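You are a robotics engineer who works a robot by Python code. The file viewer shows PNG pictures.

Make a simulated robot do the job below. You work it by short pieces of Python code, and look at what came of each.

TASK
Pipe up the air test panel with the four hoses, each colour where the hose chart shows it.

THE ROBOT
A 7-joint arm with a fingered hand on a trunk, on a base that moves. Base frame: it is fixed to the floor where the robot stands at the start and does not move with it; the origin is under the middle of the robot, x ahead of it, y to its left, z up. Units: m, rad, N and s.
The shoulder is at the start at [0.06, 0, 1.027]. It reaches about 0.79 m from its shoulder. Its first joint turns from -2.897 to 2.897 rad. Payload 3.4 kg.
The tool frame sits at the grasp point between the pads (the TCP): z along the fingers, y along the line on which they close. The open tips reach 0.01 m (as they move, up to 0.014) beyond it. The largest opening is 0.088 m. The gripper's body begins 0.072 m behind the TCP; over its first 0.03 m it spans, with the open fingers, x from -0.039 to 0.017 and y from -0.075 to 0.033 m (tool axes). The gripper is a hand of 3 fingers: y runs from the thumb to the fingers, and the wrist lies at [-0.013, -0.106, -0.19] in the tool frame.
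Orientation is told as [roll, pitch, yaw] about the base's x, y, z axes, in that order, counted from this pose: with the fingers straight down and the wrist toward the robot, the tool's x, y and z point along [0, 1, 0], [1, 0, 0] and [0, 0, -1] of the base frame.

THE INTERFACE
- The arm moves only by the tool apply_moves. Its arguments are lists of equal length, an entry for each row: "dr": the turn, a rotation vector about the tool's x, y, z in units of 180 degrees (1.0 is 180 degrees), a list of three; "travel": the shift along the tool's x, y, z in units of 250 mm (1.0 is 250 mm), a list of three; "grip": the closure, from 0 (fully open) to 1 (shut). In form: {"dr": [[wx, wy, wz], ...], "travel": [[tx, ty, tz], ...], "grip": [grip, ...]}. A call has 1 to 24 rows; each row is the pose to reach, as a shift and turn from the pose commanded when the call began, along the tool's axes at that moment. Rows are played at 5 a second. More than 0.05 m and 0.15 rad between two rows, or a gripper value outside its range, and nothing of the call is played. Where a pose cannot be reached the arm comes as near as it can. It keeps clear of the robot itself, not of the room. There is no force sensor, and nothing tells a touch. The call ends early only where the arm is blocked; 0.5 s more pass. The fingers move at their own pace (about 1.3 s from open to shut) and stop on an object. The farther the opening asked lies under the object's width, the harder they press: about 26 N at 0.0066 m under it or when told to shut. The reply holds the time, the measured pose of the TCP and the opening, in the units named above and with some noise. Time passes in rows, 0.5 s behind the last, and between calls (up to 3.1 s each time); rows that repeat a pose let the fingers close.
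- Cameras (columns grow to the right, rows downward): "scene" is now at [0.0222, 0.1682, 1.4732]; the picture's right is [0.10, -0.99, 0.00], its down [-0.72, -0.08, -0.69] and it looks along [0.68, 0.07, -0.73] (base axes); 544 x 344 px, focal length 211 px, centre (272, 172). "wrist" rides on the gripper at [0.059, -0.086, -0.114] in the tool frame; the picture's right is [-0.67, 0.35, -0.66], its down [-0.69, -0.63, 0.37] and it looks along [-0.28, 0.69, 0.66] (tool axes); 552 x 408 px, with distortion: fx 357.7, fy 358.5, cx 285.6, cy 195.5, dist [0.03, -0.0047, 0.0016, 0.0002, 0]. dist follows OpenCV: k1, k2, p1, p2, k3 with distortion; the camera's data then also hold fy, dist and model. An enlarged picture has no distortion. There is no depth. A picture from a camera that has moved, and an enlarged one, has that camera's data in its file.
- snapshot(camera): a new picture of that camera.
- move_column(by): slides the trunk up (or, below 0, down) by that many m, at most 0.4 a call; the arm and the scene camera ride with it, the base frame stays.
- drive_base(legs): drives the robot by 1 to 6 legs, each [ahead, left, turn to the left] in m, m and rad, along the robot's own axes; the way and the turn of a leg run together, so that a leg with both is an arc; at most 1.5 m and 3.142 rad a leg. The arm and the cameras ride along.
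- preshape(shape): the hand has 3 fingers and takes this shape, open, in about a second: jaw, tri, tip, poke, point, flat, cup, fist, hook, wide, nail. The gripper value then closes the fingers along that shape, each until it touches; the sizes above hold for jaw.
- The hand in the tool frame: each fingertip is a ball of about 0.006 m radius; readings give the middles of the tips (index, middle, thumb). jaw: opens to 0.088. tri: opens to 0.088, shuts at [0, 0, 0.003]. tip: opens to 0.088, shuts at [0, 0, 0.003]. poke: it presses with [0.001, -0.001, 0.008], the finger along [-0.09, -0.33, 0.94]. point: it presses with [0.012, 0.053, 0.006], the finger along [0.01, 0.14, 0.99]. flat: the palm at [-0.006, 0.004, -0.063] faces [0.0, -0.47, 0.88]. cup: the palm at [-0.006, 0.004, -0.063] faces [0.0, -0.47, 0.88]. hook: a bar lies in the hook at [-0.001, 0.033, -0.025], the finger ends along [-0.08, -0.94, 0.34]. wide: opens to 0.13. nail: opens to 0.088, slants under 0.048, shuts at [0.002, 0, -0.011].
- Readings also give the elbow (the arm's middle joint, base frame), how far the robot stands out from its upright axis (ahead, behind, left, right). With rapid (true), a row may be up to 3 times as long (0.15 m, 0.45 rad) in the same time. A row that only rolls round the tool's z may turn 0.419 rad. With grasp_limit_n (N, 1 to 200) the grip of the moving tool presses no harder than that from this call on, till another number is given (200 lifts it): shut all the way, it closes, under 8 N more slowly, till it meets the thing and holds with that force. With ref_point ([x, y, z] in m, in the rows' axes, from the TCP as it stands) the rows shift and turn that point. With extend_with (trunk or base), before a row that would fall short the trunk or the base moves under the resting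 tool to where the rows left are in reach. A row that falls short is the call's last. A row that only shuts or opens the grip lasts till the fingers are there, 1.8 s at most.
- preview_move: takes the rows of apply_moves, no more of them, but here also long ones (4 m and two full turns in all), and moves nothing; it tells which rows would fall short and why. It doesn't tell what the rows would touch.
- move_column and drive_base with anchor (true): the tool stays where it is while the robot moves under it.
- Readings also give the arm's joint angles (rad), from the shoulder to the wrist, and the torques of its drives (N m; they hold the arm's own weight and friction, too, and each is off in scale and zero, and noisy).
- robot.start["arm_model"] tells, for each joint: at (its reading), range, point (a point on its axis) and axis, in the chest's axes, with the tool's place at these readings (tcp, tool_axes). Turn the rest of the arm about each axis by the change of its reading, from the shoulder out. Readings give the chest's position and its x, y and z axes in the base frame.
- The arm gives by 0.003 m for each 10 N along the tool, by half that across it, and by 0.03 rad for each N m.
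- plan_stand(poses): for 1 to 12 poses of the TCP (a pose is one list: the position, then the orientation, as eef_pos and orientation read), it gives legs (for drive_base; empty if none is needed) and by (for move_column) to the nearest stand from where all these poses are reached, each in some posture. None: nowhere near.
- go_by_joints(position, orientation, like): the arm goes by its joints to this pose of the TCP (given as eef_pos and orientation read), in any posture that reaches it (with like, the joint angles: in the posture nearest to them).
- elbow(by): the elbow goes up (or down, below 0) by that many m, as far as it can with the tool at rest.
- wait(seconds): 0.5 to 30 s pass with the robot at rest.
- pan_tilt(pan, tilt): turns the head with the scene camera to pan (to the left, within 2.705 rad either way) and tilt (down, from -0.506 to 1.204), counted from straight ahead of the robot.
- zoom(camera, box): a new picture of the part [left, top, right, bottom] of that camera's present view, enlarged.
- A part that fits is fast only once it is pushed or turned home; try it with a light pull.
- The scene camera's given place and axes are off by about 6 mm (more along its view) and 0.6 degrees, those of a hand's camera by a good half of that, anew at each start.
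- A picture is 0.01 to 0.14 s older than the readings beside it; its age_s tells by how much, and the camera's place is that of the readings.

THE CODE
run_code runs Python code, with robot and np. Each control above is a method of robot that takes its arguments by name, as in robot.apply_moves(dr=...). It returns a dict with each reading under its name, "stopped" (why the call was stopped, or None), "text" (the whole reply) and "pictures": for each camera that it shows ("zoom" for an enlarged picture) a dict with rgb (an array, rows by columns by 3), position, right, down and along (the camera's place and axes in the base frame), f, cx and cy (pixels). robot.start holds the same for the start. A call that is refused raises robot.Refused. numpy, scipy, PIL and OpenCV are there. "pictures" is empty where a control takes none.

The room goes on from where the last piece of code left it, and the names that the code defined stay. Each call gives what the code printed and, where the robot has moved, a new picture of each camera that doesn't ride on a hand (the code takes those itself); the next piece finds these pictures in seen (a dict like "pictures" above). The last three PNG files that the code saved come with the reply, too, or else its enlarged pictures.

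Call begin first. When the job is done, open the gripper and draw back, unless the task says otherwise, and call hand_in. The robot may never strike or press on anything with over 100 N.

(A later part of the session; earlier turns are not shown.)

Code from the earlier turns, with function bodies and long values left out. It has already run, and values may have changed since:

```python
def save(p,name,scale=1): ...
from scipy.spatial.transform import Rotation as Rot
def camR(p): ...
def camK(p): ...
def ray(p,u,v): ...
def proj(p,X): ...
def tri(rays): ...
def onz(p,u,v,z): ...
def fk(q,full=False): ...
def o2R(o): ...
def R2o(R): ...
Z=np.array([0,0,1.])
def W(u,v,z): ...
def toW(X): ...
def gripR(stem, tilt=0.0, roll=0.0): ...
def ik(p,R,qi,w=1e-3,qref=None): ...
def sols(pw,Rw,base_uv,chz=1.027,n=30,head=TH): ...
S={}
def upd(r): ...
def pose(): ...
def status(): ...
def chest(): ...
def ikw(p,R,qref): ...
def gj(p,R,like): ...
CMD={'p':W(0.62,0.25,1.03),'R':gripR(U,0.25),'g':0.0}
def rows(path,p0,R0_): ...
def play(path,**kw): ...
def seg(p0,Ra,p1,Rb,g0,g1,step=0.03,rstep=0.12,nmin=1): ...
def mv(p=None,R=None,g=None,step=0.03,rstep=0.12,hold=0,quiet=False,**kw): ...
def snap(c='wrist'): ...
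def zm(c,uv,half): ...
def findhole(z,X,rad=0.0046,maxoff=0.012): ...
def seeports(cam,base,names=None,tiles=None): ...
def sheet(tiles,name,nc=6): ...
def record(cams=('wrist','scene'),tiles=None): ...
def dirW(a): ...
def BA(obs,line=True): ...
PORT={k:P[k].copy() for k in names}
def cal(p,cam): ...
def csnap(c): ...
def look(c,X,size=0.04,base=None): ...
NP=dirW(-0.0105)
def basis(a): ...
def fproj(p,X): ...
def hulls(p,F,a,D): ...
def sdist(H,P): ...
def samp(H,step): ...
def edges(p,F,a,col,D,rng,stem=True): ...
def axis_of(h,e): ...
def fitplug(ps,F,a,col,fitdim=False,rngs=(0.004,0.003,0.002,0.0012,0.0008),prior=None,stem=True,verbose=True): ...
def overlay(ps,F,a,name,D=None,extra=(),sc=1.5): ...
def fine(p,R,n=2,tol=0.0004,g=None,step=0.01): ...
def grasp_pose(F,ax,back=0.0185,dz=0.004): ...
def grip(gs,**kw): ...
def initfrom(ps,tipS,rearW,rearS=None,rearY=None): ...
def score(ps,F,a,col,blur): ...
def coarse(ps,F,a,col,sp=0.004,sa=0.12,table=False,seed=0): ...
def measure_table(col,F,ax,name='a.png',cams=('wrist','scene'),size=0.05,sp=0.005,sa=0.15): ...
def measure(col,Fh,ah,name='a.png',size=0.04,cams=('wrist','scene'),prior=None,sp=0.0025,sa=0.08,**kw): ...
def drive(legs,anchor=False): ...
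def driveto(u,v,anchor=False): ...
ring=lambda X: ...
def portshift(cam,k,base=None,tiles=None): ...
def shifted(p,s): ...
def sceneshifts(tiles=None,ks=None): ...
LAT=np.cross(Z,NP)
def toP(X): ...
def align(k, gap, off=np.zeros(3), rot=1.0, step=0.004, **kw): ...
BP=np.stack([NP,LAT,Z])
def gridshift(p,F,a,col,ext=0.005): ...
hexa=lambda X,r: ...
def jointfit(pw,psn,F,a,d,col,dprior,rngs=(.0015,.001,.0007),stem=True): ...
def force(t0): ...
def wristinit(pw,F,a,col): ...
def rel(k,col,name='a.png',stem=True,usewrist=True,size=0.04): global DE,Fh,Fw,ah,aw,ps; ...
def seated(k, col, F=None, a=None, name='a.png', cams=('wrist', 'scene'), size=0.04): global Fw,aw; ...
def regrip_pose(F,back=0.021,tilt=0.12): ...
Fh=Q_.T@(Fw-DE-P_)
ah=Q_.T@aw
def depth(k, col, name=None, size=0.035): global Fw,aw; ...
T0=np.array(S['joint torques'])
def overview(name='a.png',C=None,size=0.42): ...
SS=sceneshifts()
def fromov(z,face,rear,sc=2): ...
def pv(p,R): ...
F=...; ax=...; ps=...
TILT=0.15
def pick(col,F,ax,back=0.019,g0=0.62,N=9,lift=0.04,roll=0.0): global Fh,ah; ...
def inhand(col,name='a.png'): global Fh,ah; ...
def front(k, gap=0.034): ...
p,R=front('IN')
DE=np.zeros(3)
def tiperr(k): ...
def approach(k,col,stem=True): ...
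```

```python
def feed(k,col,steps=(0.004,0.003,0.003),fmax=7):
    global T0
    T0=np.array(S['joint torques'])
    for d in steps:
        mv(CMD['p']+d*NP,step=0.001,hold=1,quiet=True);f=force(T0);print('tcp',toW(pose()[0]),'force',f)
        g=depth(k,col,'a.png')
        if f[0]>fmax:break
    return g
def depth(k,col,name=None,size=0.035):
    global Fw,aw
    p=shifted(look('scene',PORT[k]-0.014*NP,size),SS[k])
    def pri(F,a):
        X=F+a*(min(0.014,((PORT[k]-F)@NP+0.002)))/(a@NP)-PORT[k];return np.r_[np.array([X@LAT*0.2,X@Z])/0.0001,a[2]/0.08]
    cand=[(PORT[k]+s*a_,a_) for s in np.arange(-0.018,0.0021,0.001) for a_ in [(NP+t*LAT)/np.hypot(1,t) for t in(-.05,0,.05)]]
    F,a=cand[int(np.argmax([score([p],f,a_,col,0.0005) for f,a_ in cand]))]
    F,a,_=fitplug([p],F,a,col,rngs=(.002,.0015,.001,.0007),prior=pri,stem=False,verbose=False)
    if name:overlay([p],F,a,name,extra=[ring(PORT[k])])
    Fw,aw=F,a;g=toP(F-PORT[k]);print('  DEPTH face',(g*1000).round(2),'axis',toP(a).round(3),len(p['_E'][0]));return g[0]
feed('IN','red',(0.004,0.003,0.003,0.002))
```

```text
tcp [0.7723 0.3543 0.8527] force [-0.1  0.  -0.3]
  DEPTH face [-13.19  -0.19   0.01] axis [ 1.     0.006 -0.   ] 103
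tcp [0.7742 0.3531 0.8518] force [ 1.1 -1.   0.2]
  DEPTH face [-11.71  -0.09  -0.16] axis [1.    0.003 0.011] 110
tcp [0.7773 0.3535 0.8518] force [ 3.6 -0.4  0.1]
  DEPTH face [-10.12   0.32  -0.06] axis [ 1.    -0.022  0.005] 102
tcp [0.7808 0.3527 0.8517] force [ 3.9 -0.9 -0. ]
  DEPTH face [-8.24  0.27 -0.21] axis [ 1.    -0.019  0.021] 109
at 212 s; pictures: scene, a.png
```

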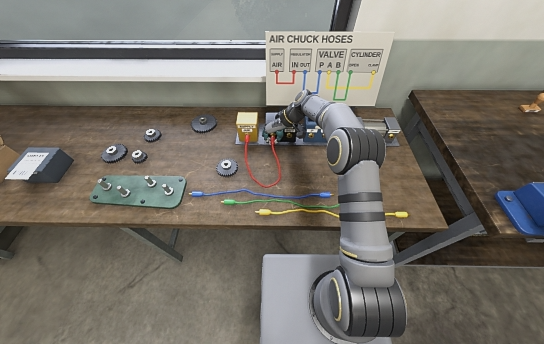

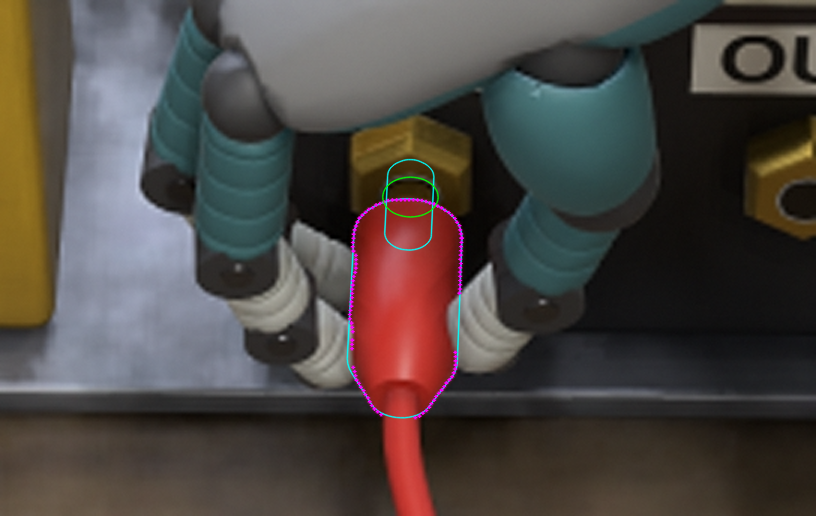

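```python
def release(back=0.0):
    if back:mv(CMD['p']-back*NP,step=0.003,quiet=True)
    grip([0.85,0.8,0.75,0.7,0.7,0.7])
def pushhome(k,col,back=0.024):
    global T0,DE
    DE=np.zeros(3)
    p,R=regrip_pose(PORT[k]+toP(Fw-PORT[k])[0]*NP,back=back);fine(p,R,step=0.003,n=1,tol=0.0008)
    T0=np.array(S['joint torques']);grip([0.76,0.8,0.9,1,1],grasp_limit_n=200)
    last=None
    for i in range(10):
        mv(CMD['p']+(0.006 if i==0 else 0.003)*NP,step=0.0015,hold=1,quiet=True);f=force(T0)
        room=(PORT[k]-pose()[0])@NP;print('room %.4f'%room,'force',f,S['fingertips'][2])
        g=depth(k,col,'a.png')
        if S.get('stopped') or f[0]>33:break
        if g>-0.0012 and last is not None and g-last<0.00025:break
        if room+g<0.011:print('slipped far');break
        last=g
    release(min(0.011,max(0,f[0])*0.0004));return depth(k,col,'b.png')
feed('IN','red',(0.002,))
release(0.001);g=depth('IN','red','c.png')
if g>-0.0095:pushhome('IN','red')
```

```text
tcp [0.7803 0.3539 0.8511] force [ 1.2 -0.1  0.4]
  DEPTH face [-7.23  0.12 -0.18] axis [ 1.    -0.007  0.02 ] 103
w 0.0274 [[0.0047, 0.0189, 0.0033], [-0.0101, 0.0192, 0.0025], [-0.0001, -0.0195, 0.0022]]
  DEPTH face [-7.05  0.08 -0.22] axis [ 1.    -0.008  0.024] 127
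t 217.4 tcpW [0.7752 0.3549 0.8537] ori [-0.123, -0.004, 1.76] w 0.0276 q [0.016, 0.976, 0.222, 1.059, 0.543, 0.998, -1.777] baseW [0.1755 0.193 ] 0.206
  err [-0.0647  0.1215  0.6085] [ 0.0045 -0.0022 -0.0003]
w 0.0112 [[0.004, 0.0075, 0.0028], [-0.009, 0.0111, 0.002], [-0.0021, -0.0085, 0.0005]]
room 0.0274 force [ 3.8 -2.8 -6.1] [0.0016, 0.0004, -0.0014]
  DEPTH face [-12.59  -0.3   -0.27] axis [1.    0.023 0.019] 59
room 0.0256 force [ 7.7 -3.3 -8. ] [0.0033, -0.0003, -0.0008]
  DEPTH face [-13.04  -0.23  -0.23] axis [1.    0.017 0.016] 62
room 0.0215 force [ 8.  -2.  -9.6] [0.0039, 0.0, -0.0007]
  DEPTH face [-12.68  -0.37  -0.29] axis [0.999 0.024 0.02 ] 70
slipped far
w 0.0279 [[0.0044, 0.0186, 0.0029], [-0.0088, 0.0188, 0.0028], [-0.0005, -0.0203, 0.002]]
  DEPTH face [-8.18 -0.35 -0.7 ] axis [0.997 0.033 0.069] 130
at 225 s; pictures: scene, c.png, a.png, b.png
```

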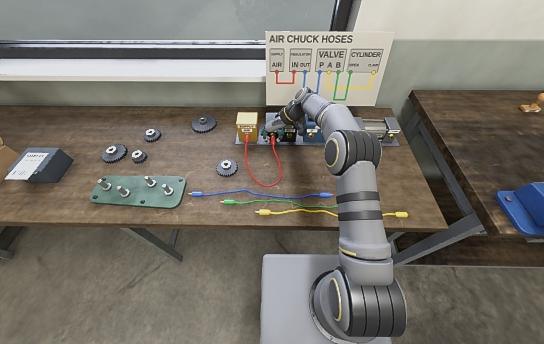

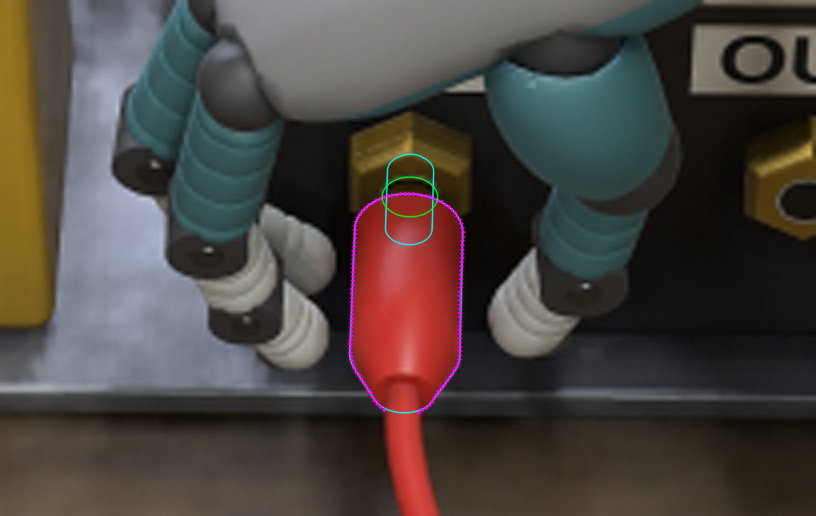

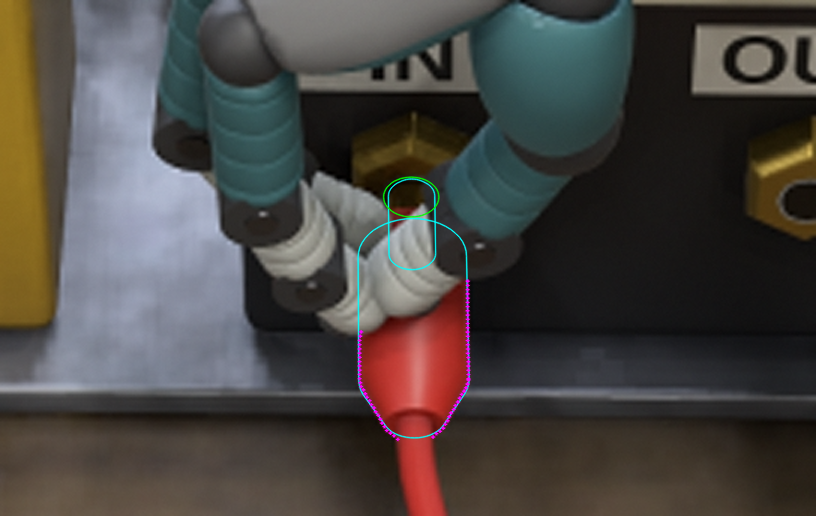

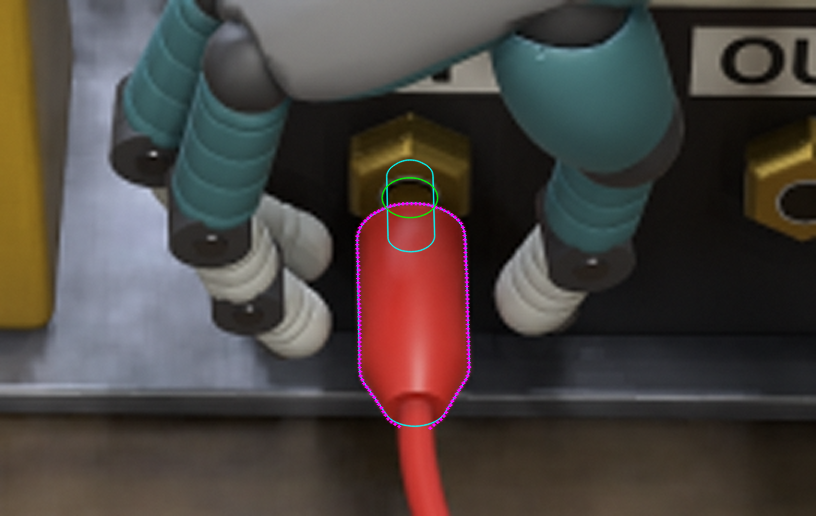

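```python
def regrip_pose(F,back=0.021,tilt=0.10):
    R=gripR(NP,tilt);return F-back*NP-0.0005*Z-0.002*LAT,R
def tipgap():
    t=np.array(S['fingertips']);return (t[0,1]+t[1,1])/2-t[2,1]
def pushhome(k,col,back=0.023):
    global T0,DE,Fh,ah
    DE=np.zeros(3)
    F0=PORT[k]+toP(Fw-PORT[k])[0]*NP
    p,R=regrip_pose(F0,back=back);fine(p,R,step=0.003,n=1,tol=0.0008)
    T0=np.array(S['joint torques']);grip([0.76,0.8,1,1],grasp_limit_n=12)
    P_,Q_=pose();Fh=Q_.T@(F0-P_);ah=Q_.T@NP;inhand(col,'c.png')
    grip([1,1],grasp_limit_n=200);print('gap',tipgap(),force(T0))
    last=None;f=np.zeros(3)
    for i in range(10):
        if tipgap()<0.0195:print('grip lost');break
        mv(CMD['p']+(0.005 if i==0 else 0.003)*NP,step=0.0015,hold=1,quiet=True);f=force(T0)
        room=(PORT[k]-pose()[0])@NP;print('room %.4f gap %.4f'%(room,tipgap()),'force',f,S['fingertips'][2])
        g=depth(k,col,'a.png')
        if S.get('stopped') or f[0]>33:break
        if g>-0.0012 and last is not None and g-last<0.00025:break
        if room+g<0.011:print('slipped far');break
        last=g
    release(min(0.011,max(0,f[0])*0.0004));return depth(k,col,'b.png')
pushhome('IN','red')
```

```text
t 227.4 tcpW [0.7739 0.3569 0.8493] ori [-0.099, 0.005, 1.752] w 0.0279 q [0.007, 0.997, 0.215, 1.03, 0.529, 1.018, -1.745] baseW [0.1755 0.193 ] 0.206
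  err [-1.1676  2.1042 -0.2915] [-0.0051  0.0001 -0.0083]
w 0.0175 [[0.0052, 0.0119, 0.002], [-0.0096, 0.0135, 0.0023], [0.0016, -0.0104, 0.0012]]
in hand [-0.0252  0.0022  0.0022] [-0.9987  0.0084  0.0502]
w 0.0107 [[0.0047, 0.0109, 0.0029], [-0.0093, 0.0137, 0.0029], [-0.0015, -0.0092, 0.0014]]
gap 0.0215 [ 8.  -0.3  1. ]
room 0.0334 gap 0.0213 force [15.2  0.  -0.8] [0.0002, -0.0097, 0.0014]
  DEPTH face [-7.81  0.75 -0.3 ] axis [ 0.998 -0.061  0.031] 87
room 0.0317 gap 0.0217 force [20.7  0.4 -0.5] [0.0011, -0.01, 0.0006]
  DEPTH face [-7.87  0.91 -0.26] axis [ 0.997 -0.073  0.026] 89
room 0.0299 gap 0.0213 force [26.4  0.2 -0.9] [0.0018, -0.01, 0.0023]
  DEPTH face [-7.81  1.   -0.26] axis [ 0.996 -0.083  0.026] 87
room 0.0277 gap 0.0223 force [28.5  0.1 -0.7] [0.0037, -0.0103, 0.0015]
  DEPTH face [-7.31  1.03 -0.33] axis [ 0.995 -0.098  0.035] 92
room 0.0270 gap 0.0207 force [31.1 -1.3 -1. ] [0.0056, -0.0085, 0.0018]
  DEPTH face [-7.22  1.17 -0.35] axis [ 0.993 -0.115  0.038] 93
room 0.0201 gap 0.0215 force [27.6 -1.7 -2.6] [0.01, -0.0088, 0.0003]
  DEPTH face [-6.84  1.13 -0.29] axis [ 0.992 -0.12   0.032] 103
room 0.0189 gap 0.0216 force [28.5 -2.2 -2. ] [0.012, -0.0094, 0.0011]
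  DEPTH face [-7.12  1.28 -0.35] axis [ 0.99  -0.133  0.038] 102
room 0.0163 gap 0.0207 force [31.  -1.9 -1.7] [0.0146, -0.0085, 0.001]
  DEPTH face [-7.    1.31 -0.38] axis [ 0.989 -0.139  0.042] 103
slipped far
w 0.0257 [[0.0049, 0.0188, 0.0033], [-0.0101, 0.019, 0.0027], [0.0003, -0.0201, 0.0028]]
  DEPTH face [-7.15  0.26 -0.23] axis [ 1.    -0.018  0.025] 127
at 241 s; pictures: scene, c.png, a.png, b.png
```

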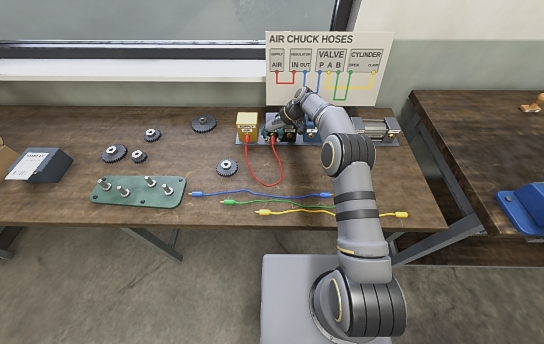

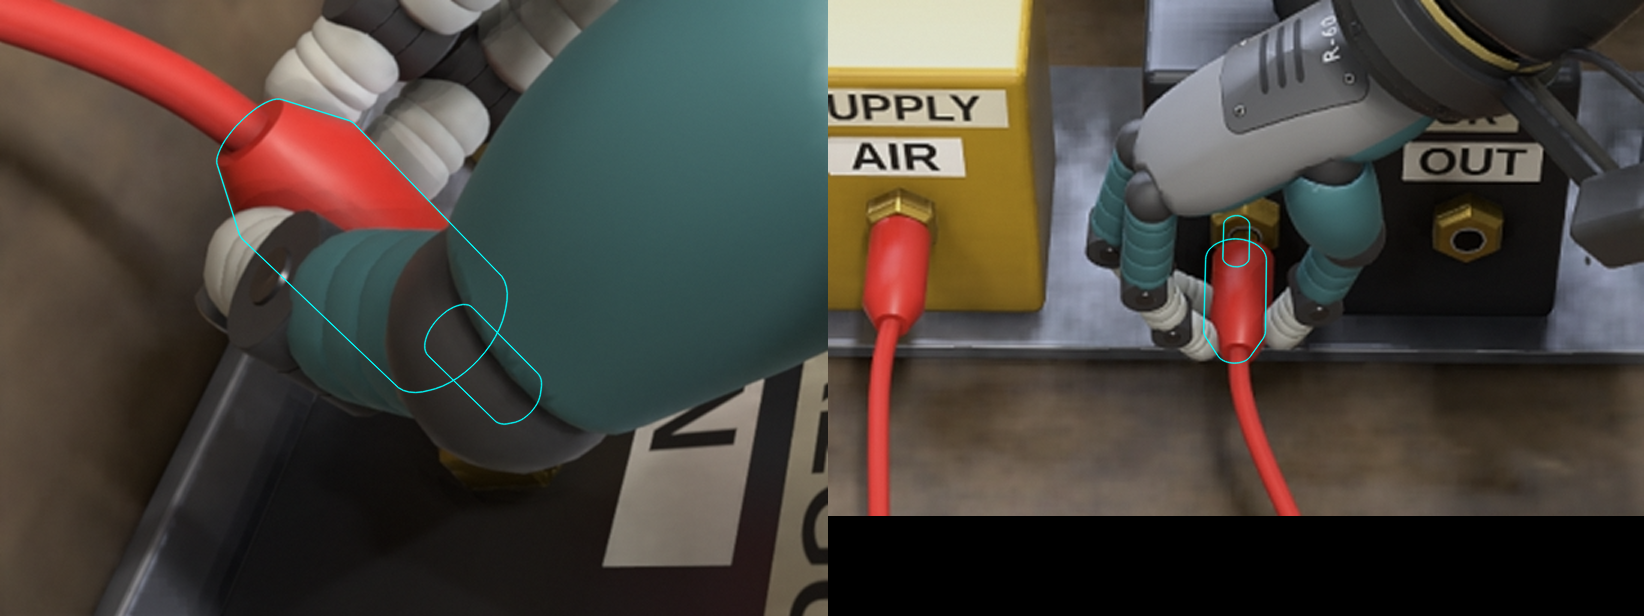

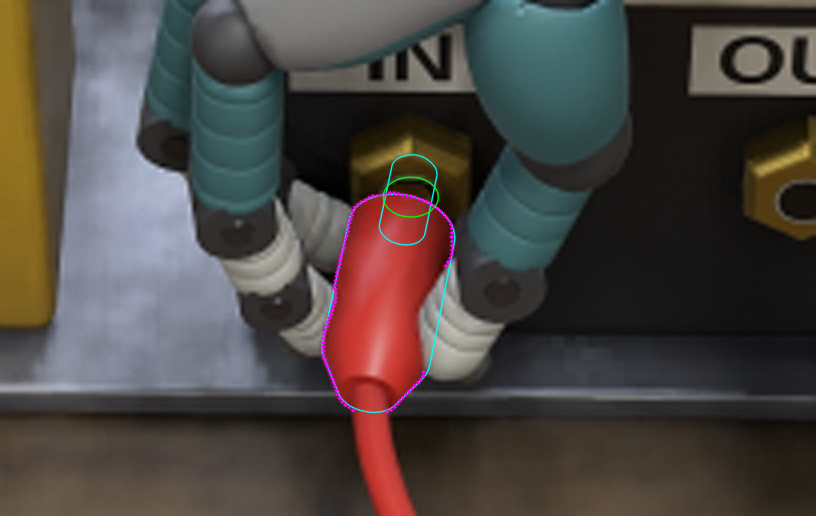

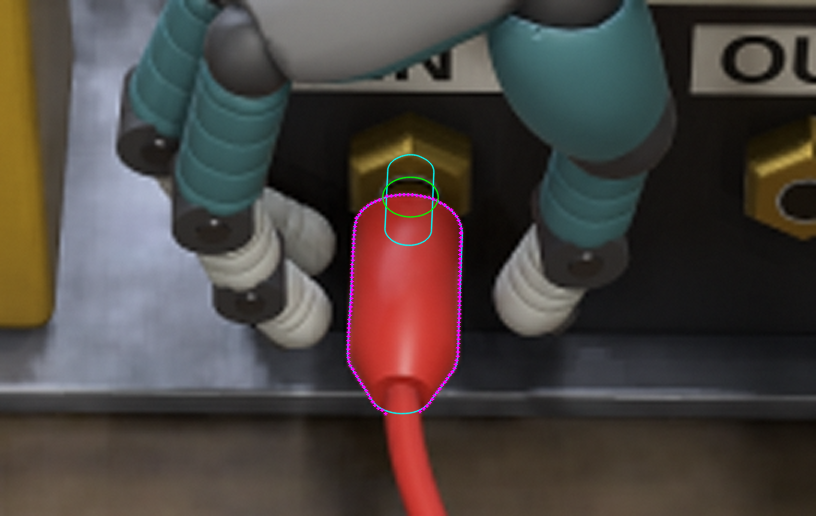

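```python
def steer(k,dyaw,dpush,dz=0.0):
    C=PORT[k]+0.002*NP;dR=Rot.from_rotvec(dyaw*Z).as_matrix()
    mv(C+dR@(CMD['p']-C)+dpush*NP+dz*Z,dR@CMD['R'],step=0.0015,rstep=0.03,hold=1,quiet=True)
def pushhome(k,col,back=0.021,bias=0.04,N=22):
    global T0,DE,Fh,ah
    DE=np.zeros(3)
    F0=PORT[k]+toP(Fw-PORT[k])[0]*NP
    p,R=regrip_pose(F0,back=back);fine(p,R,step=0.003,n=1,tol=0.0008)
    T0=np.array(S['joint torques']);grip([0.76,0.8,1,1],grasp_limit_n=10)
    g=depth(k,col,'c.png');steer(k,-1.0*(aw@LAT),0)
    grip([1,1],grasp_limit_n=N);print('gap',tipgap(),force(T0))
    g=depth(k,col);last=None;f=np.zeros(3);tot=0
    for i in range(12):
        if tipgap()<0.0195:print('grip lost');break
        yaw=aw@LAT;dy=float(np.clip(-0.9*yaw+(bias if i==0 else 0),-0.07,0.07));dy=float(np.clip(dy,-0.25-tot,0.25-tot));tot+=dy
        steer(k,dy,0.004 if i==0 else (0.003 if abs(yaw)<0.045 else 0.001));f=force(T0)
        room=(PORT[k]-pose()[0])@NP;print('room %.4f gap %.4f yawed %.2f'%(room,tipgap(),tot),'force',f,S['fingertips'][2])
        g=depth(k,col,'a.png')
        if S.get('stopped') or f[0]>33:break
        if g>-0.0012 and last is not None and g-last<0.00025:break
        if room+g<0.010:print('slipped far');break
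        last=g
    release(min(0.010,max(0,f[0])*0.0004));return depth(k,col,'b.png')
pushhome('IN','red')
```

```text
t 242.8 tcpW [0.778  0.355  0.8489] ori [-0.098, -0.001, 1.761] w 0.0261 q [0.01, 1.021, 0.223, 0.991, 0.522, 1.037, -1.747] baseW [0.1755 0.193 ] 0.206
  err [-0.0833  0.2818 -0.6915] [0.0006 0.0022 0.0007]
w 0.0173 [[0.0053, 0.013, 0.003], [-0.0087, 0.0149, 0.0036], [0.0012, -0.012, 0.0019]]
  DEPTH face [-7.09  0.26 -0.18] axis [ 1.    -0.017  0.02 ] 114
w 0.0141 [[0.0035, 0.0128, 0.0027], [-0.0087, 0.0129, 0.0031], [0.0007, -0.0115, 0.0026]]
gap 0.02435 [ 0.3 -0.1  0.4]
  DEPTH face [-7.26  0.13 -0.19] axis [ 1.    -0.006  0.02 ] 109
room 0.0265 gap 0.0229 yawed 0.05 force [ 5.6 -0.7  1.6] [0.0024, -0.0101, 0.0015]
  DEPTH face [-7.2   0.08 -0.23] axis [ 1.    -0.009  0.025] 111
room 0.0244 gap 0.0231 yawed 0.05 force [10.6 -0.2  1.2] [0.0024, -0.0101, 0.0015]
  DEPTH face [-6.17 -0.04 -0.16] axis [1.    0.005 0.019] 111
room 0.0246 gap 0.0226 yawed 0.05 force [14.9 -0.2  0.6] [0.0033, -0.0097, 0.0013]
  DEPTH face [-5.1   0.26 -0.15] axis [ 1.    -0.018  0.021] 112
room 0.0219 gap 0.0236 yawed 0.07 force [16.5 -1.4  0.2] [0.0053, -0.0107, 0.0007]
  DEPTH face [-4.74  0.32 -0.15] axis [ 0.999 -0.024  0.023] 114
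room 0.0165 gap 0.0229 yawed 0.09 force [14.1 -2.4  1.4] [0.0059, -0.0094, 0.0013]
  DEPTH face [-1.92  0.18 -0.01] axis [ 1.    -0.022  0.003] 115
room 0.0156 gap 0.0224 yawed 0.11 force [17.6 -2.4  0.6] [0.0079, -0.0088, 0.001]
  DEPTH face [-0.89  0.19 -0.04] axis [ 1.    -0.02   0.012] 117
room 0.0129 gap 0.0204 yawed 0.12 force [21.9 -1.4  1.2] [0.0091, -0.0069, 0.0015]
  DEPTH face [-0.58  0.07 -0.02] axis [ 1.    -0.02   0.008] 117
room 0.0097 gap 0.0204 yawed 0.14 force [23.6 -1.6  1.3] [0.0107, -0.0066, 0.0006]
  DEPTH face [-0.31  0.14 -0.01] axis [ 1.    -0.022  0.003] 115
slipped far
w 0.0245 [[0.0049, 0.0187, 0.0038], [-0.0088, 0.0191, 0.0032], [0.0006, -0.0195, 0.0031]]
  DEPTH face [-0.39  0.   -0.01] axis [1.    0.    0.006] 126
at 257 s; pictures: scene, c.png, a.png, b.png
```

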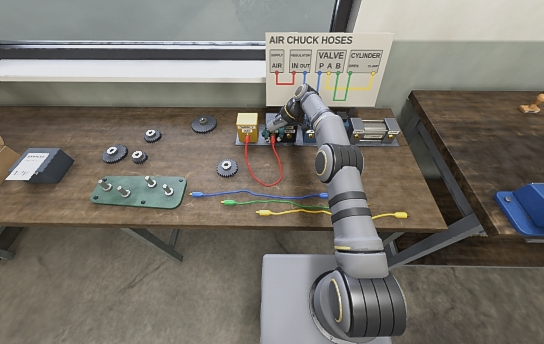

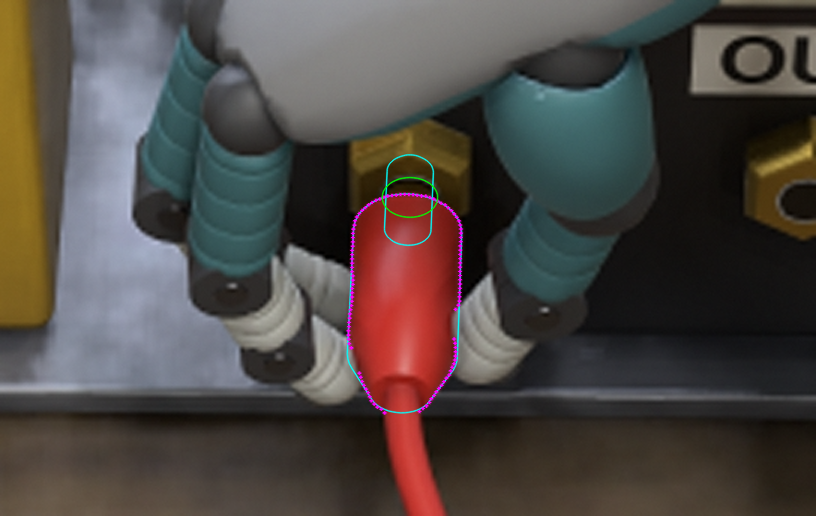

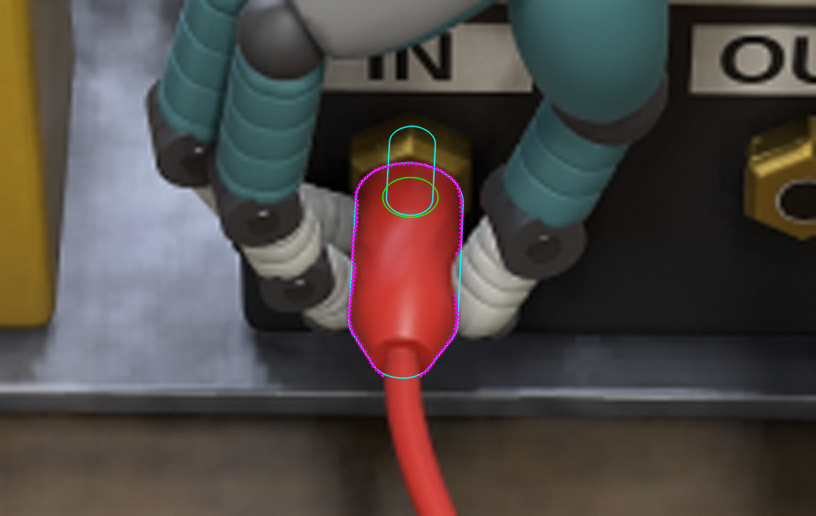

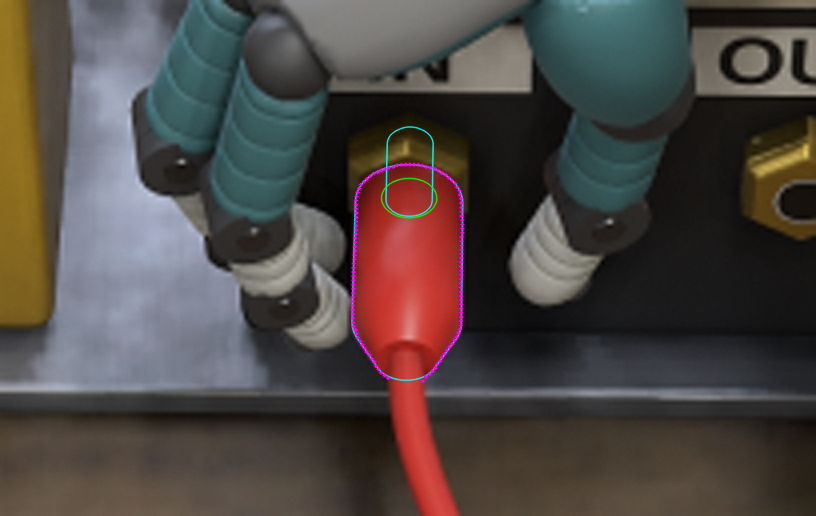

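```python
def tug(k,col):
    global T0
    p,R=regrip_pose(PORT[k],back=0.018);fine(p,R,step=0.003,n=1,tol=0.001)
    grip([0.76,0.8,1,1],grasp_limit_n=8);T0=np.array(S['joint torques'])
    for i in range(2):
        mv(CMD['p']-0.0022*NP,step=0.001,hold=1,quiet=True);print('pull',force(T0))
    depth(k,col)
    grip([0.8,0.75,0.7,0.66,0.66])
    mv(CMD['p']+0.05*Z-0.012*NP,step=0.01,hold=1,quiet=True)
    g=depth(k,col,'b.png');mv(CMD['p']+0.05*Z-0.05*NP,step=0.02);return g
tug('IN','red')
mv(W(0.62,0.02,0.98),gripR(NP,0.12),step=0.03,hold=1)
ov=overview(C=W(0.66,0.25,0.81),size=0.46)
```

```text
t 259.0 tcpW [0.7872 0.355  0.8495] ori [-0.098, -0.001, 1.756] w 0.0245 q [0.002, 1.073, 0.222, 0.902, 0.503, 1.068, -1.719] baseW [0.1755 0.193 ] 0.206
  err [-1.0505  0.3644 -0.0915] [ 0.0006  0.0022 -0.0043]
w 0.0168 [[0.0054, 0.0124, 0.0027], [-0.0093, 0.0145, 0.0032], [-0.0004, -0.012, 0.0021]]
pull [-3.4 -0.7  0. ]
pull [-5.3  0.3 -1. ]
  DEPTH face [-0.52 -0.11 -0.01] axis [1.    0.012 0.002] 112
w 0.0309 [[0.0047, 0.0211, 0.003], [-0.0091, 0.0208, 0.0032], [0.0002, -0.0213, 0.0019]]
  DEPTH face [-0.45 -0.1  -0.01] axis [1.    0.014 0.002] 126
t 267.5 tcpW [0.72   0.3564 0.9502] ori [-0.1, 0.002, 1.754] w 0.0311 q [0.038, 0.618, 0.234, 1.34, 0.564, 1.066, -1.693] baseW [0.1755 0.193 ] 0.206
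  err [-0.2833  1.0823 -2.783 ] [-0.0029  0.0009 -0.0107]
t 271.1 tcpW [0.6182 0.0226 0.9773] ori [-0.12, 0.009, 1.757] w 0.0312 q [0.682, 0.497, 0.058, 1.417, 0.546, 1.546, -2.323] baseW [0.1755 0.193 ] 0.206
  err [-1.7809  2.6299 -2.7   ] [-0.0088 -0.0017 -0.0033]
at 271 s; pictures: scene, b.png, a.png
```

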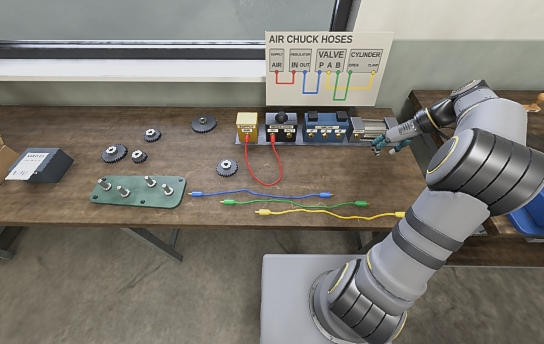

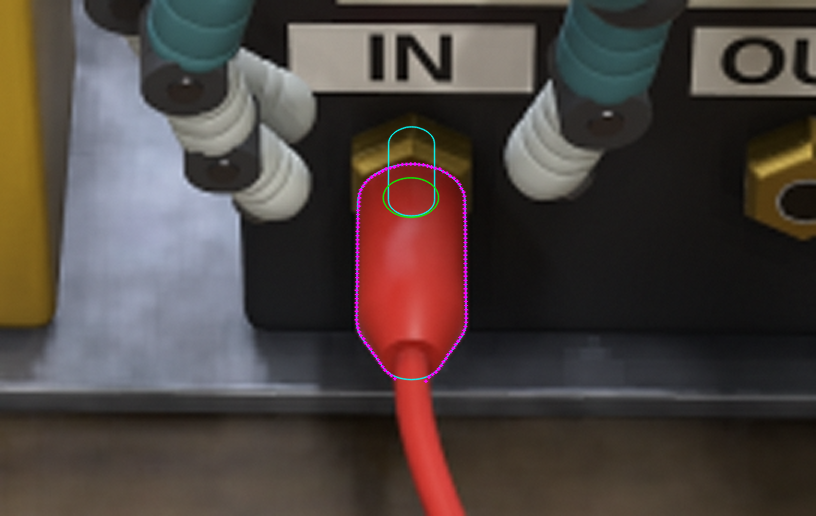

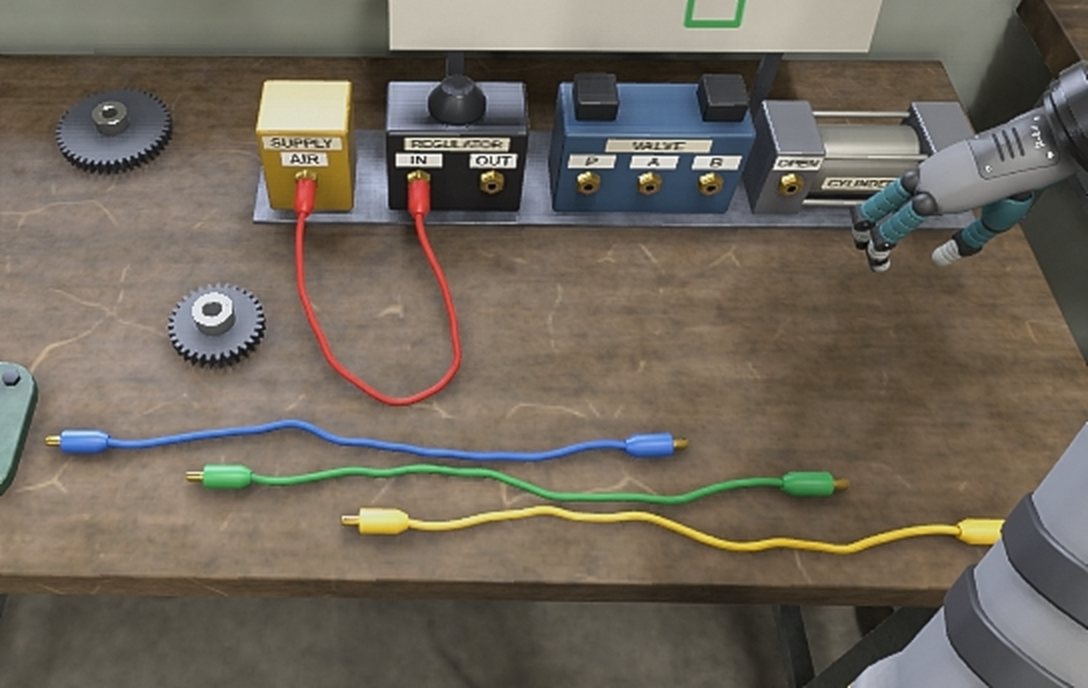

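```python
F,ax=fromov(ov,(674,444),(624,447))
mv(W(0.60,0.15,0.98),step=0.03,quiet=True)
driveto(0.12,0.04)
def hover(col,F,ax,h=0.075,cams=('wrist','scene')):
    gp,gR=grasp_pose(F,ax,back=0.018,dz=0.0015)
    if not pv(gp+h*Z,gR):return None
    mv(gp+h*Z,gR,g=0.58,hold=2)
    return measure_table(col,F,ax,'a.png',sp=0.003,sa=0.08,cams=cams)[:2]
F,ax=hover('blue',F,ax)
```

```text
F [0.5646 0.1548 0.809 ] head -1.499351063867746 len 0.03968257067412898
t 273.9 tcpW [0.5423 0.0002 0.9785] ori [-0.119, 0.004, 1.755] w 0.0312 q [0.538, 0.197, 0.159, 1.841, 0.63, 1.314, -2.203] baseW [0.1223 0.0355] 0.201
every row is in reach
t 278.1 tcpW [0.5617 0.1754 0.8809] ori [-0.16, 0.001, 0.263] w 0.0377 q [-0.073, 0.185, 0.438, 2.244, -1.26, 0.471, 1.459] baseW [0.1223 0.0356] 0.201
  err [-1.4566  0.8092 -4.6   ] [-0.0099 -0.0017 -0.0084]
fit F [0.5641 0.1571 0.8085] head -1.515 elev -0.005 n [(141, 35), (129, 45)] med res 0.146
at 278 s; pictures: scene, a.png
```

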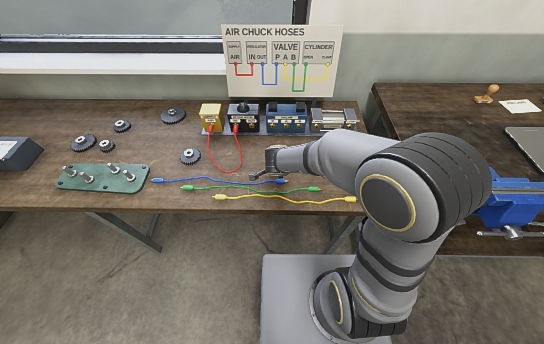

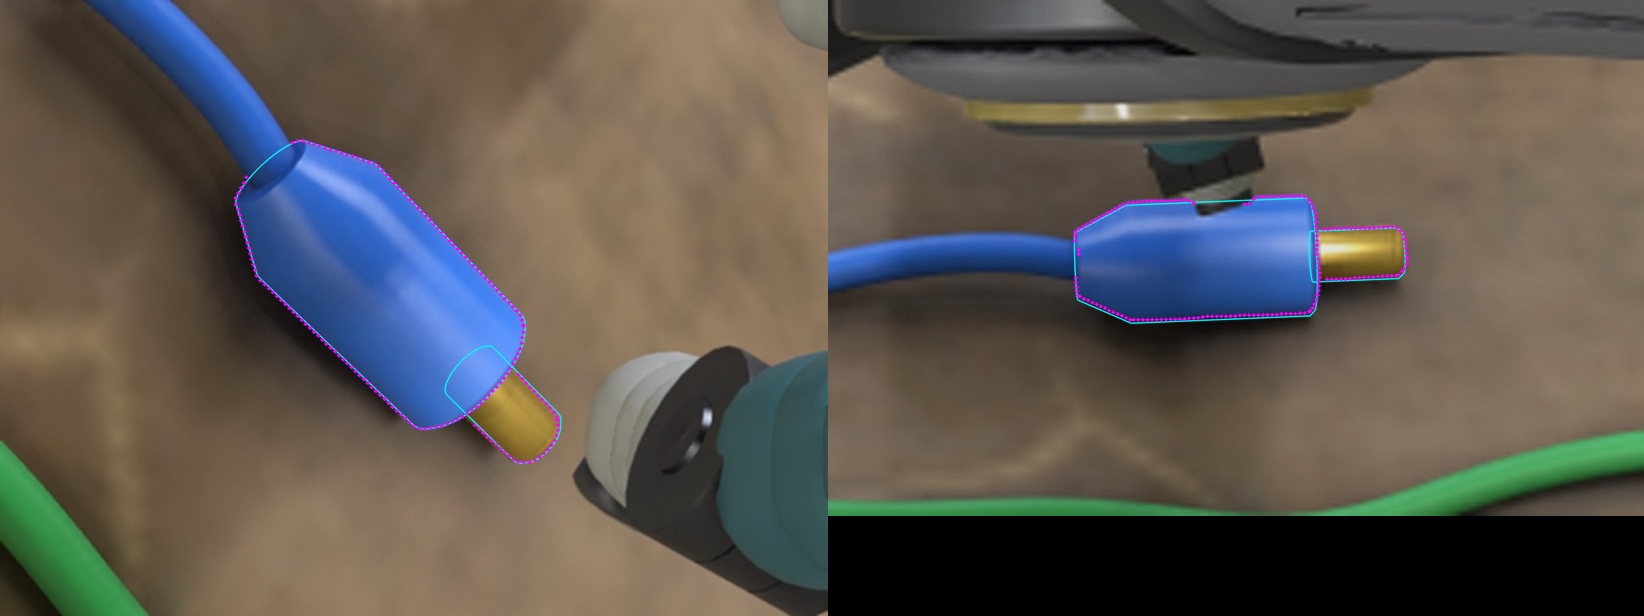

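```python
pick('blue',F,ax,g0=0.64)
```

```text
large error [ 0.0021 -0.0001  0.0048]
t 279.8 tcpW [0.56   0.1762 0.8214] ori [-0.16, -0.001, 0.256] w 0.032 q [-0.101, 0.382, 0.419, 2.255, -1.681, 0.511, 1.883] baseW [0.1223 0.0356] 0.201
  err [-2.0857  0.1469 -4.7643] [-0.0094 -0.0035  0.0001]
t 282.4 tcpW [0.5613 0.1766 0.8106] ori [-0.159, -0.003, 0.252] w 0.0314 q [-0.11, 0.433, 0.407, 2.241, -1.752, 0.525, 1.951] baseW [0.1223 0.0356] 0.201
  err [-0.7705  0.5946  0.4357] [-0.008  -0.0052 -0.004 ]
w 0.0202 [[0.0039, 0.0158, 0.0024], [-0.0091, 0.0146, 0.0026], [0.0004, -0.0104, 0.0008]]
t 285.8 tcpW [0.5607 0.1782 0.8451] ori [-0.16, 0.01, 0.254] w 0.0185 q [-0.084, 0.311, 0.44, 2.243, -1.497, 0.494, 1.702] baseW [0.1223 0.0356] 0.201
  err [-2.835   1.3494 -4.2286] [-0.0163  0.0003 -0.0081]
[[0.0043, 0.0141, 0.0025], [-0.0087, 0.0149, 0.0032], [0.0007, -0.0116, 0.001]]
in hand [-0.021   0.0021  0.0062] [-0.9915  0.005   0.1297]
at 286 s; pictures: scene, a.png
```

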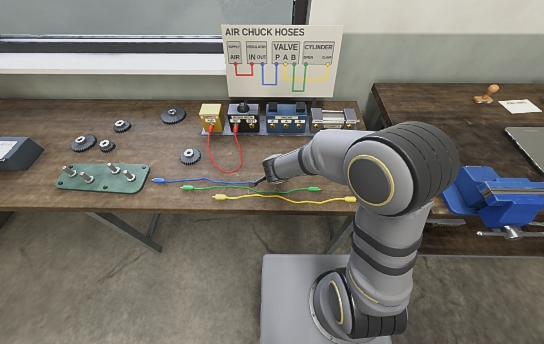

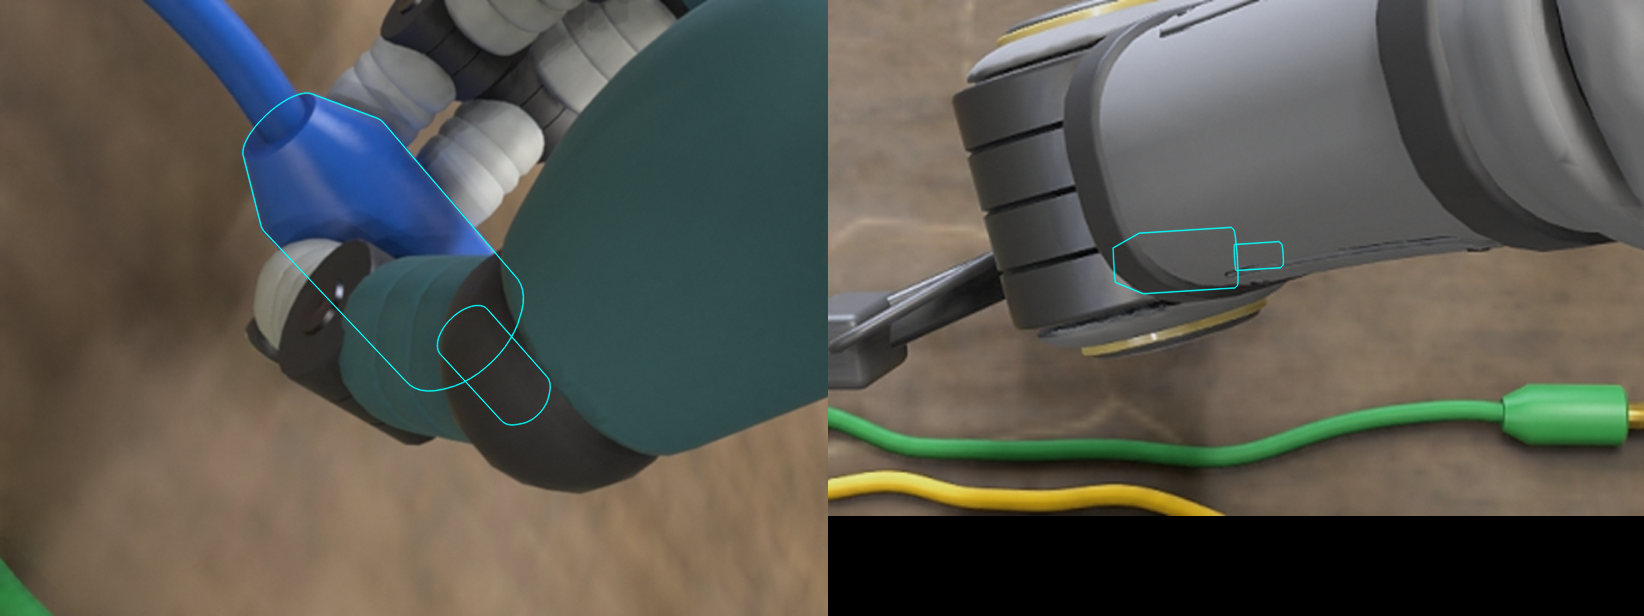

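```python
def sync():CMD['p'],CMD['R']=pose()
sync()
mv(W(0.63,0.13,0.86),gripR(dirW(-1.0),TILT),step=0.015,rstep=0.08)
mv(W(0.665,0.14,0.86),gripR(NP,TILT),step=0.015,rstep=0.08)
driveto(0.178,0.04);sync()
SS=sceneshifts()
```

```text
t 287.6 tcpW [0.631  0.1277 0.861 ] ori [-0.15, -0.008, 0.775] w 0.018 q [0.618, 0.497, 0.831, 2.068, -1.134, 0.161, 0.485] baseW [0.1223 0.0356] 0.201
  err [ 1.0442 -2.3241  1.    ] [ 0.0056 -0.0057  0.0042]
t 290.6 tcpW [0.6664 0.1381 0.86  ] ori [-0.151, -0.009, 1.761] w 0.018 q [0.827, 1.372, 1.442, 1.487, -0.845, 0.993, -1.154] baseW [0.1223 0.0356] 0.201
  err [ 1.4114 -1.9436  0.    ] [0.009  0.0007 0.0007]
t 291.8 tcpW [0.7223 0.1418 0.8613] ori [-0.151, -0.009, 1.761] w 0.018 q [0.827, 1.37, 1.442, 1.491, -0.845, 0.991, -1.15] baseW [0.1772 0.0423] 0.201
OUT [-0.2776  0.2319 -0.2435]
P [-0.3477  0.2679 -0.3462]
OPEN [-0.173  -0.0516 -0.1564]
at 292 s; pictures: scene, 772_zoom.png, 773_zoom.png, 774_zoom.png
```

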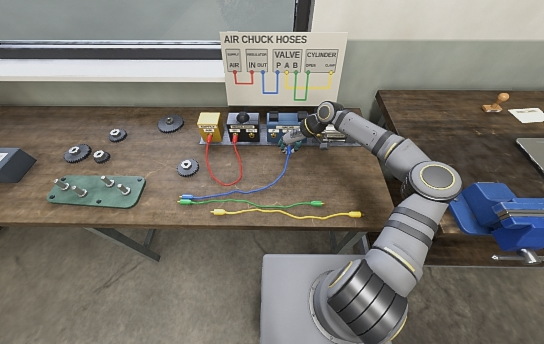

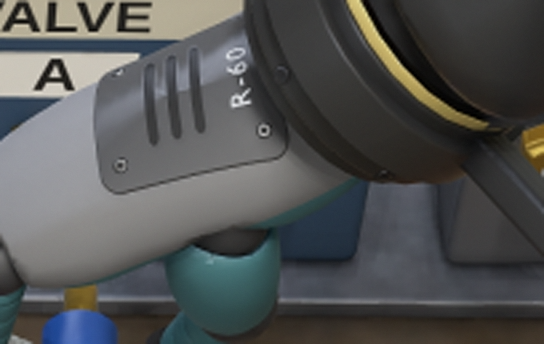

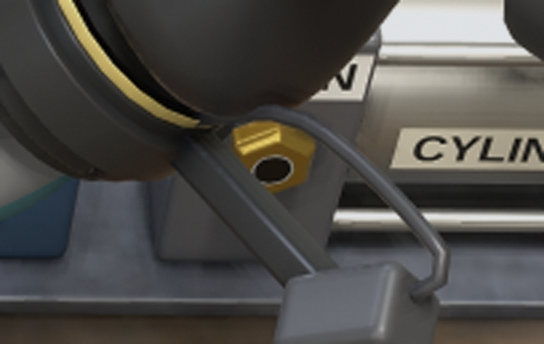

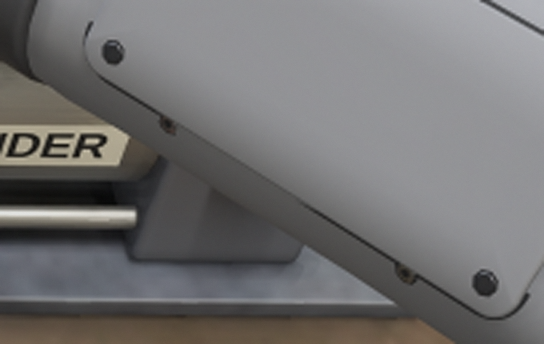

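```python
print(toW(S['elbow']))
upd(robot.elbow(by=0.075));status();print(toW(S['elbow']));sync()
p,R=front('P');mv(p,R,step=0.01,hold=2)
DE=np.zeros(3);rel('P','blue')
```

```text
[ 0.4417 -0.1246  1.0776]
t 292.9 tcpW [0.7221 0.142  0.8615] ori [-0.153, -0.009, 1.761] w 0.0183 q [0.707, 1.026, 1.058, 1.491, -0.25, 0.831, -1.482] baseW [0.1771 0.0424] 0.201
[ 0.4334 -0.0893  1.1502]
t 295.0 tcpW [0.735  0.2026 0.8531] ori [-0.133, 0.003, 1.761] w 0.0181 q [0.499, 1.066, 1.0, 1.37, -0.271, 0.812, -1.374] baseW [0.1771 0.0423] 0.201
  err [ 0.0524  0.2939 -0.1479] [-0.0025 -0.0035  0.0057]
 n [(65, 0), (115, 26)] med 0.103 port seen armerr [ 0.07 -0.57 -0.71] hand [-0.0185  0.0034  0.0046] [-0.9937  0.0152  0.111 ]
 TIP mm (in,left,up) [-36.55   1.42   0.79] face [-50.54   1.2    0.49] axis [1.    0.016 0.022]
at 295 s; pictures: scene, a.png
```

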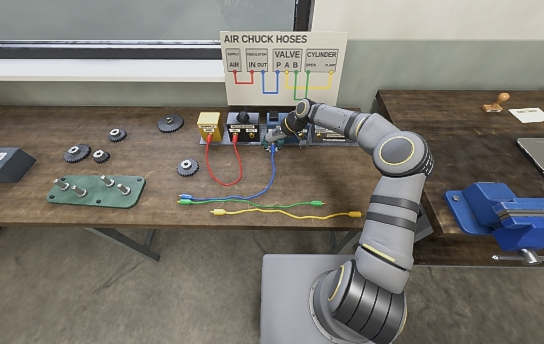

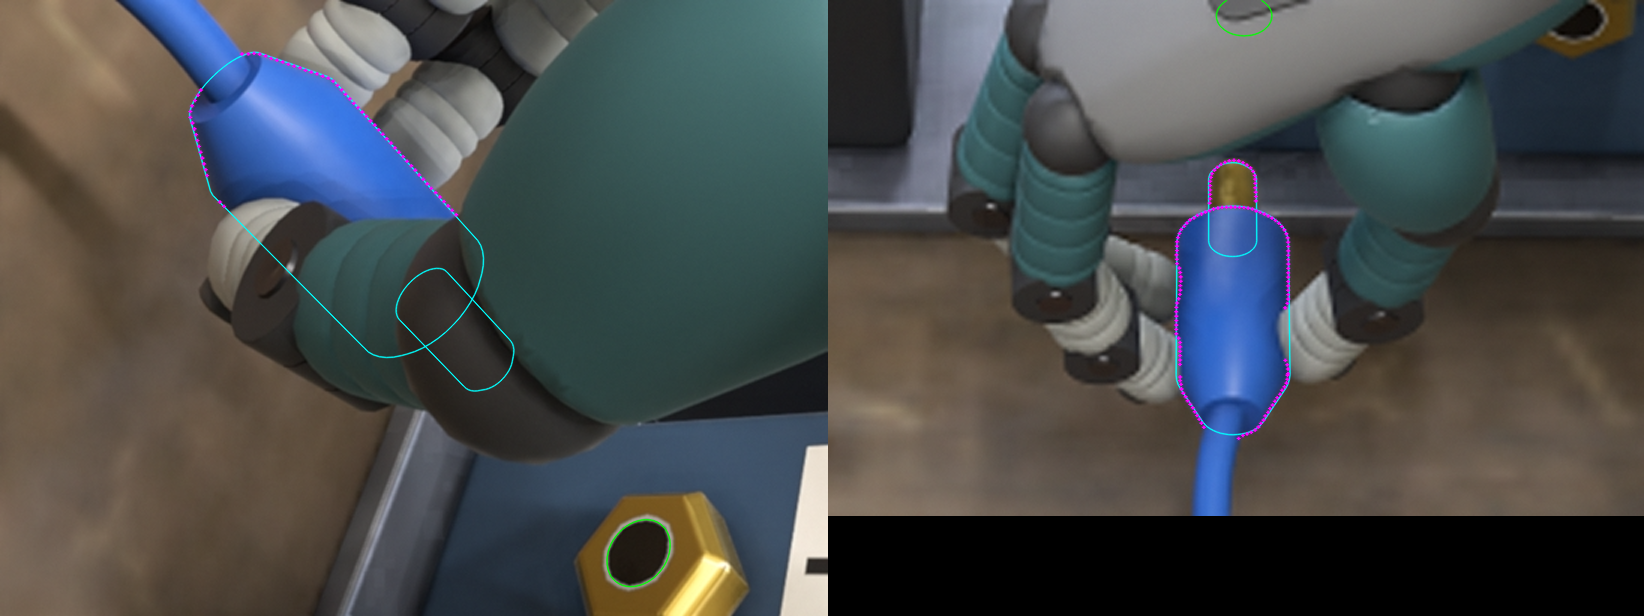

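```python
def rel(k,col,name='a.png',stem=True,usewrist=True,size=0.04):
    global Fh,ah,DE,ps,Fw,aw
    P_,Q_=pose();F=P_+Q_@Fh;a=Q_@ah
    bw=csnap('wrist');bs=csnap('scene')
    pw=look('wrist',F-0.002*a,size*1.2,bw);psn=shifted(look('scene',F-0.005*a,size,bs),SS[k])
    s=portshift('wrist',k,bw) if usewrist else None
    if s is not None:
        r_=PORT[k]-bw['position'];r_/=np.linalg.norm(r_)
        dprior=lambda d:np.r_[(d-r_*(d@r_)-s)/0.0001,(BP@d)/np.array([.001,.002,.001])]
    else:
        d0=0.6*DE;dprior=lambda d:(BP@(d-d0))/np.array([.0009,.0015,.0008])
    F,a=wristinit(pw,F,a,col)
    d=gridshift(psn,F,a,col)
    F,a,d=jointfit(pw,psn,F,a,d,col,dprior,stem=stem,rngs=(.002,.0015,.001,.0007))
    DE=d;Fh=Q_.T@(F-P_);ah=Q_.T@a;Fw,aw=F+d,a;ps=[shifted(pw,d),psn]
    if name:overlay(ps,Fw,a,name,extra=[ring(PORT[k])],sc=1.1)
    print('port seen' if s is not None else 'no port','armerr',(toP(d)*1000).round(2),'hand',Fh,ah)
    print(' TIP mm (in,left,up)',(toP(Fw+0.014*a-PORT[k])*1000).round(2),'face',(toP(Fw-PORT[k])*1000).round(2),'axis',toP(a).round(3))
approach('P','blue')
```

```text
n [(67, 0), (110, 24)] med 0.095 port seen armerr [0.91 0.01 0.23] hand [-0.0176  0.0038  0.0051] [-0.9904  0.0346  0.1336]
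 TIP mm (in,left,up) [-26.99   0.31  -0.83] face [-40.99   0.08  -0.52] axis [ 1.     0.016 -0.022]
 n [(65, 0), (108, 23)] med 0.078 no port armerr [ 0.06 -0.23 -0.26] hand [-0.0187  0.0018  0.0054] [-0.9951 -0.0201  0.0971]
 TIP mm (in,left,up) [-7.83 -1.61  0.01] face [-21.81  -0.96  -0.31] axis [ 0.999 -0.046  0.023]
 n [(65, 0), (108, 18)] med 0.061 no port armerr [0.64 0.62 0.27] hand [-0.0186  0.002   0.0049] [-0.9965 -0.0025  0.084 ]
 TIP mm (in,left,up) [-2.82  1.44  0.59] face [-16.81   1.84   0.09] axis [ 0.999 -0.029  0.036]
 n [(66, 0), (106, 18)] med 0.066 no port armerr [0.28 0.73 0.05] hand [-0.0186  0.0021  0.0056] [-0.996  -0.005   0.0888]
 TIP mm (in,left,up) [-3.48 -0.21  0.04] face [-17.47   0.23  -0.4 ] axis [ 0.999 -0.031  0.031]
t 299.5 tcpW [0.7676 0.2018 0.8527] ori [-0.12, 0.003, 1.734] w 0.0169 q [0.396, 1.15, 0.962, 1.141, -0.276, 0.906, -1.374] baseW [0.1771 0.0423] 0.201
at 300 s; pictures: scene, c.png, b.png, a.png
```

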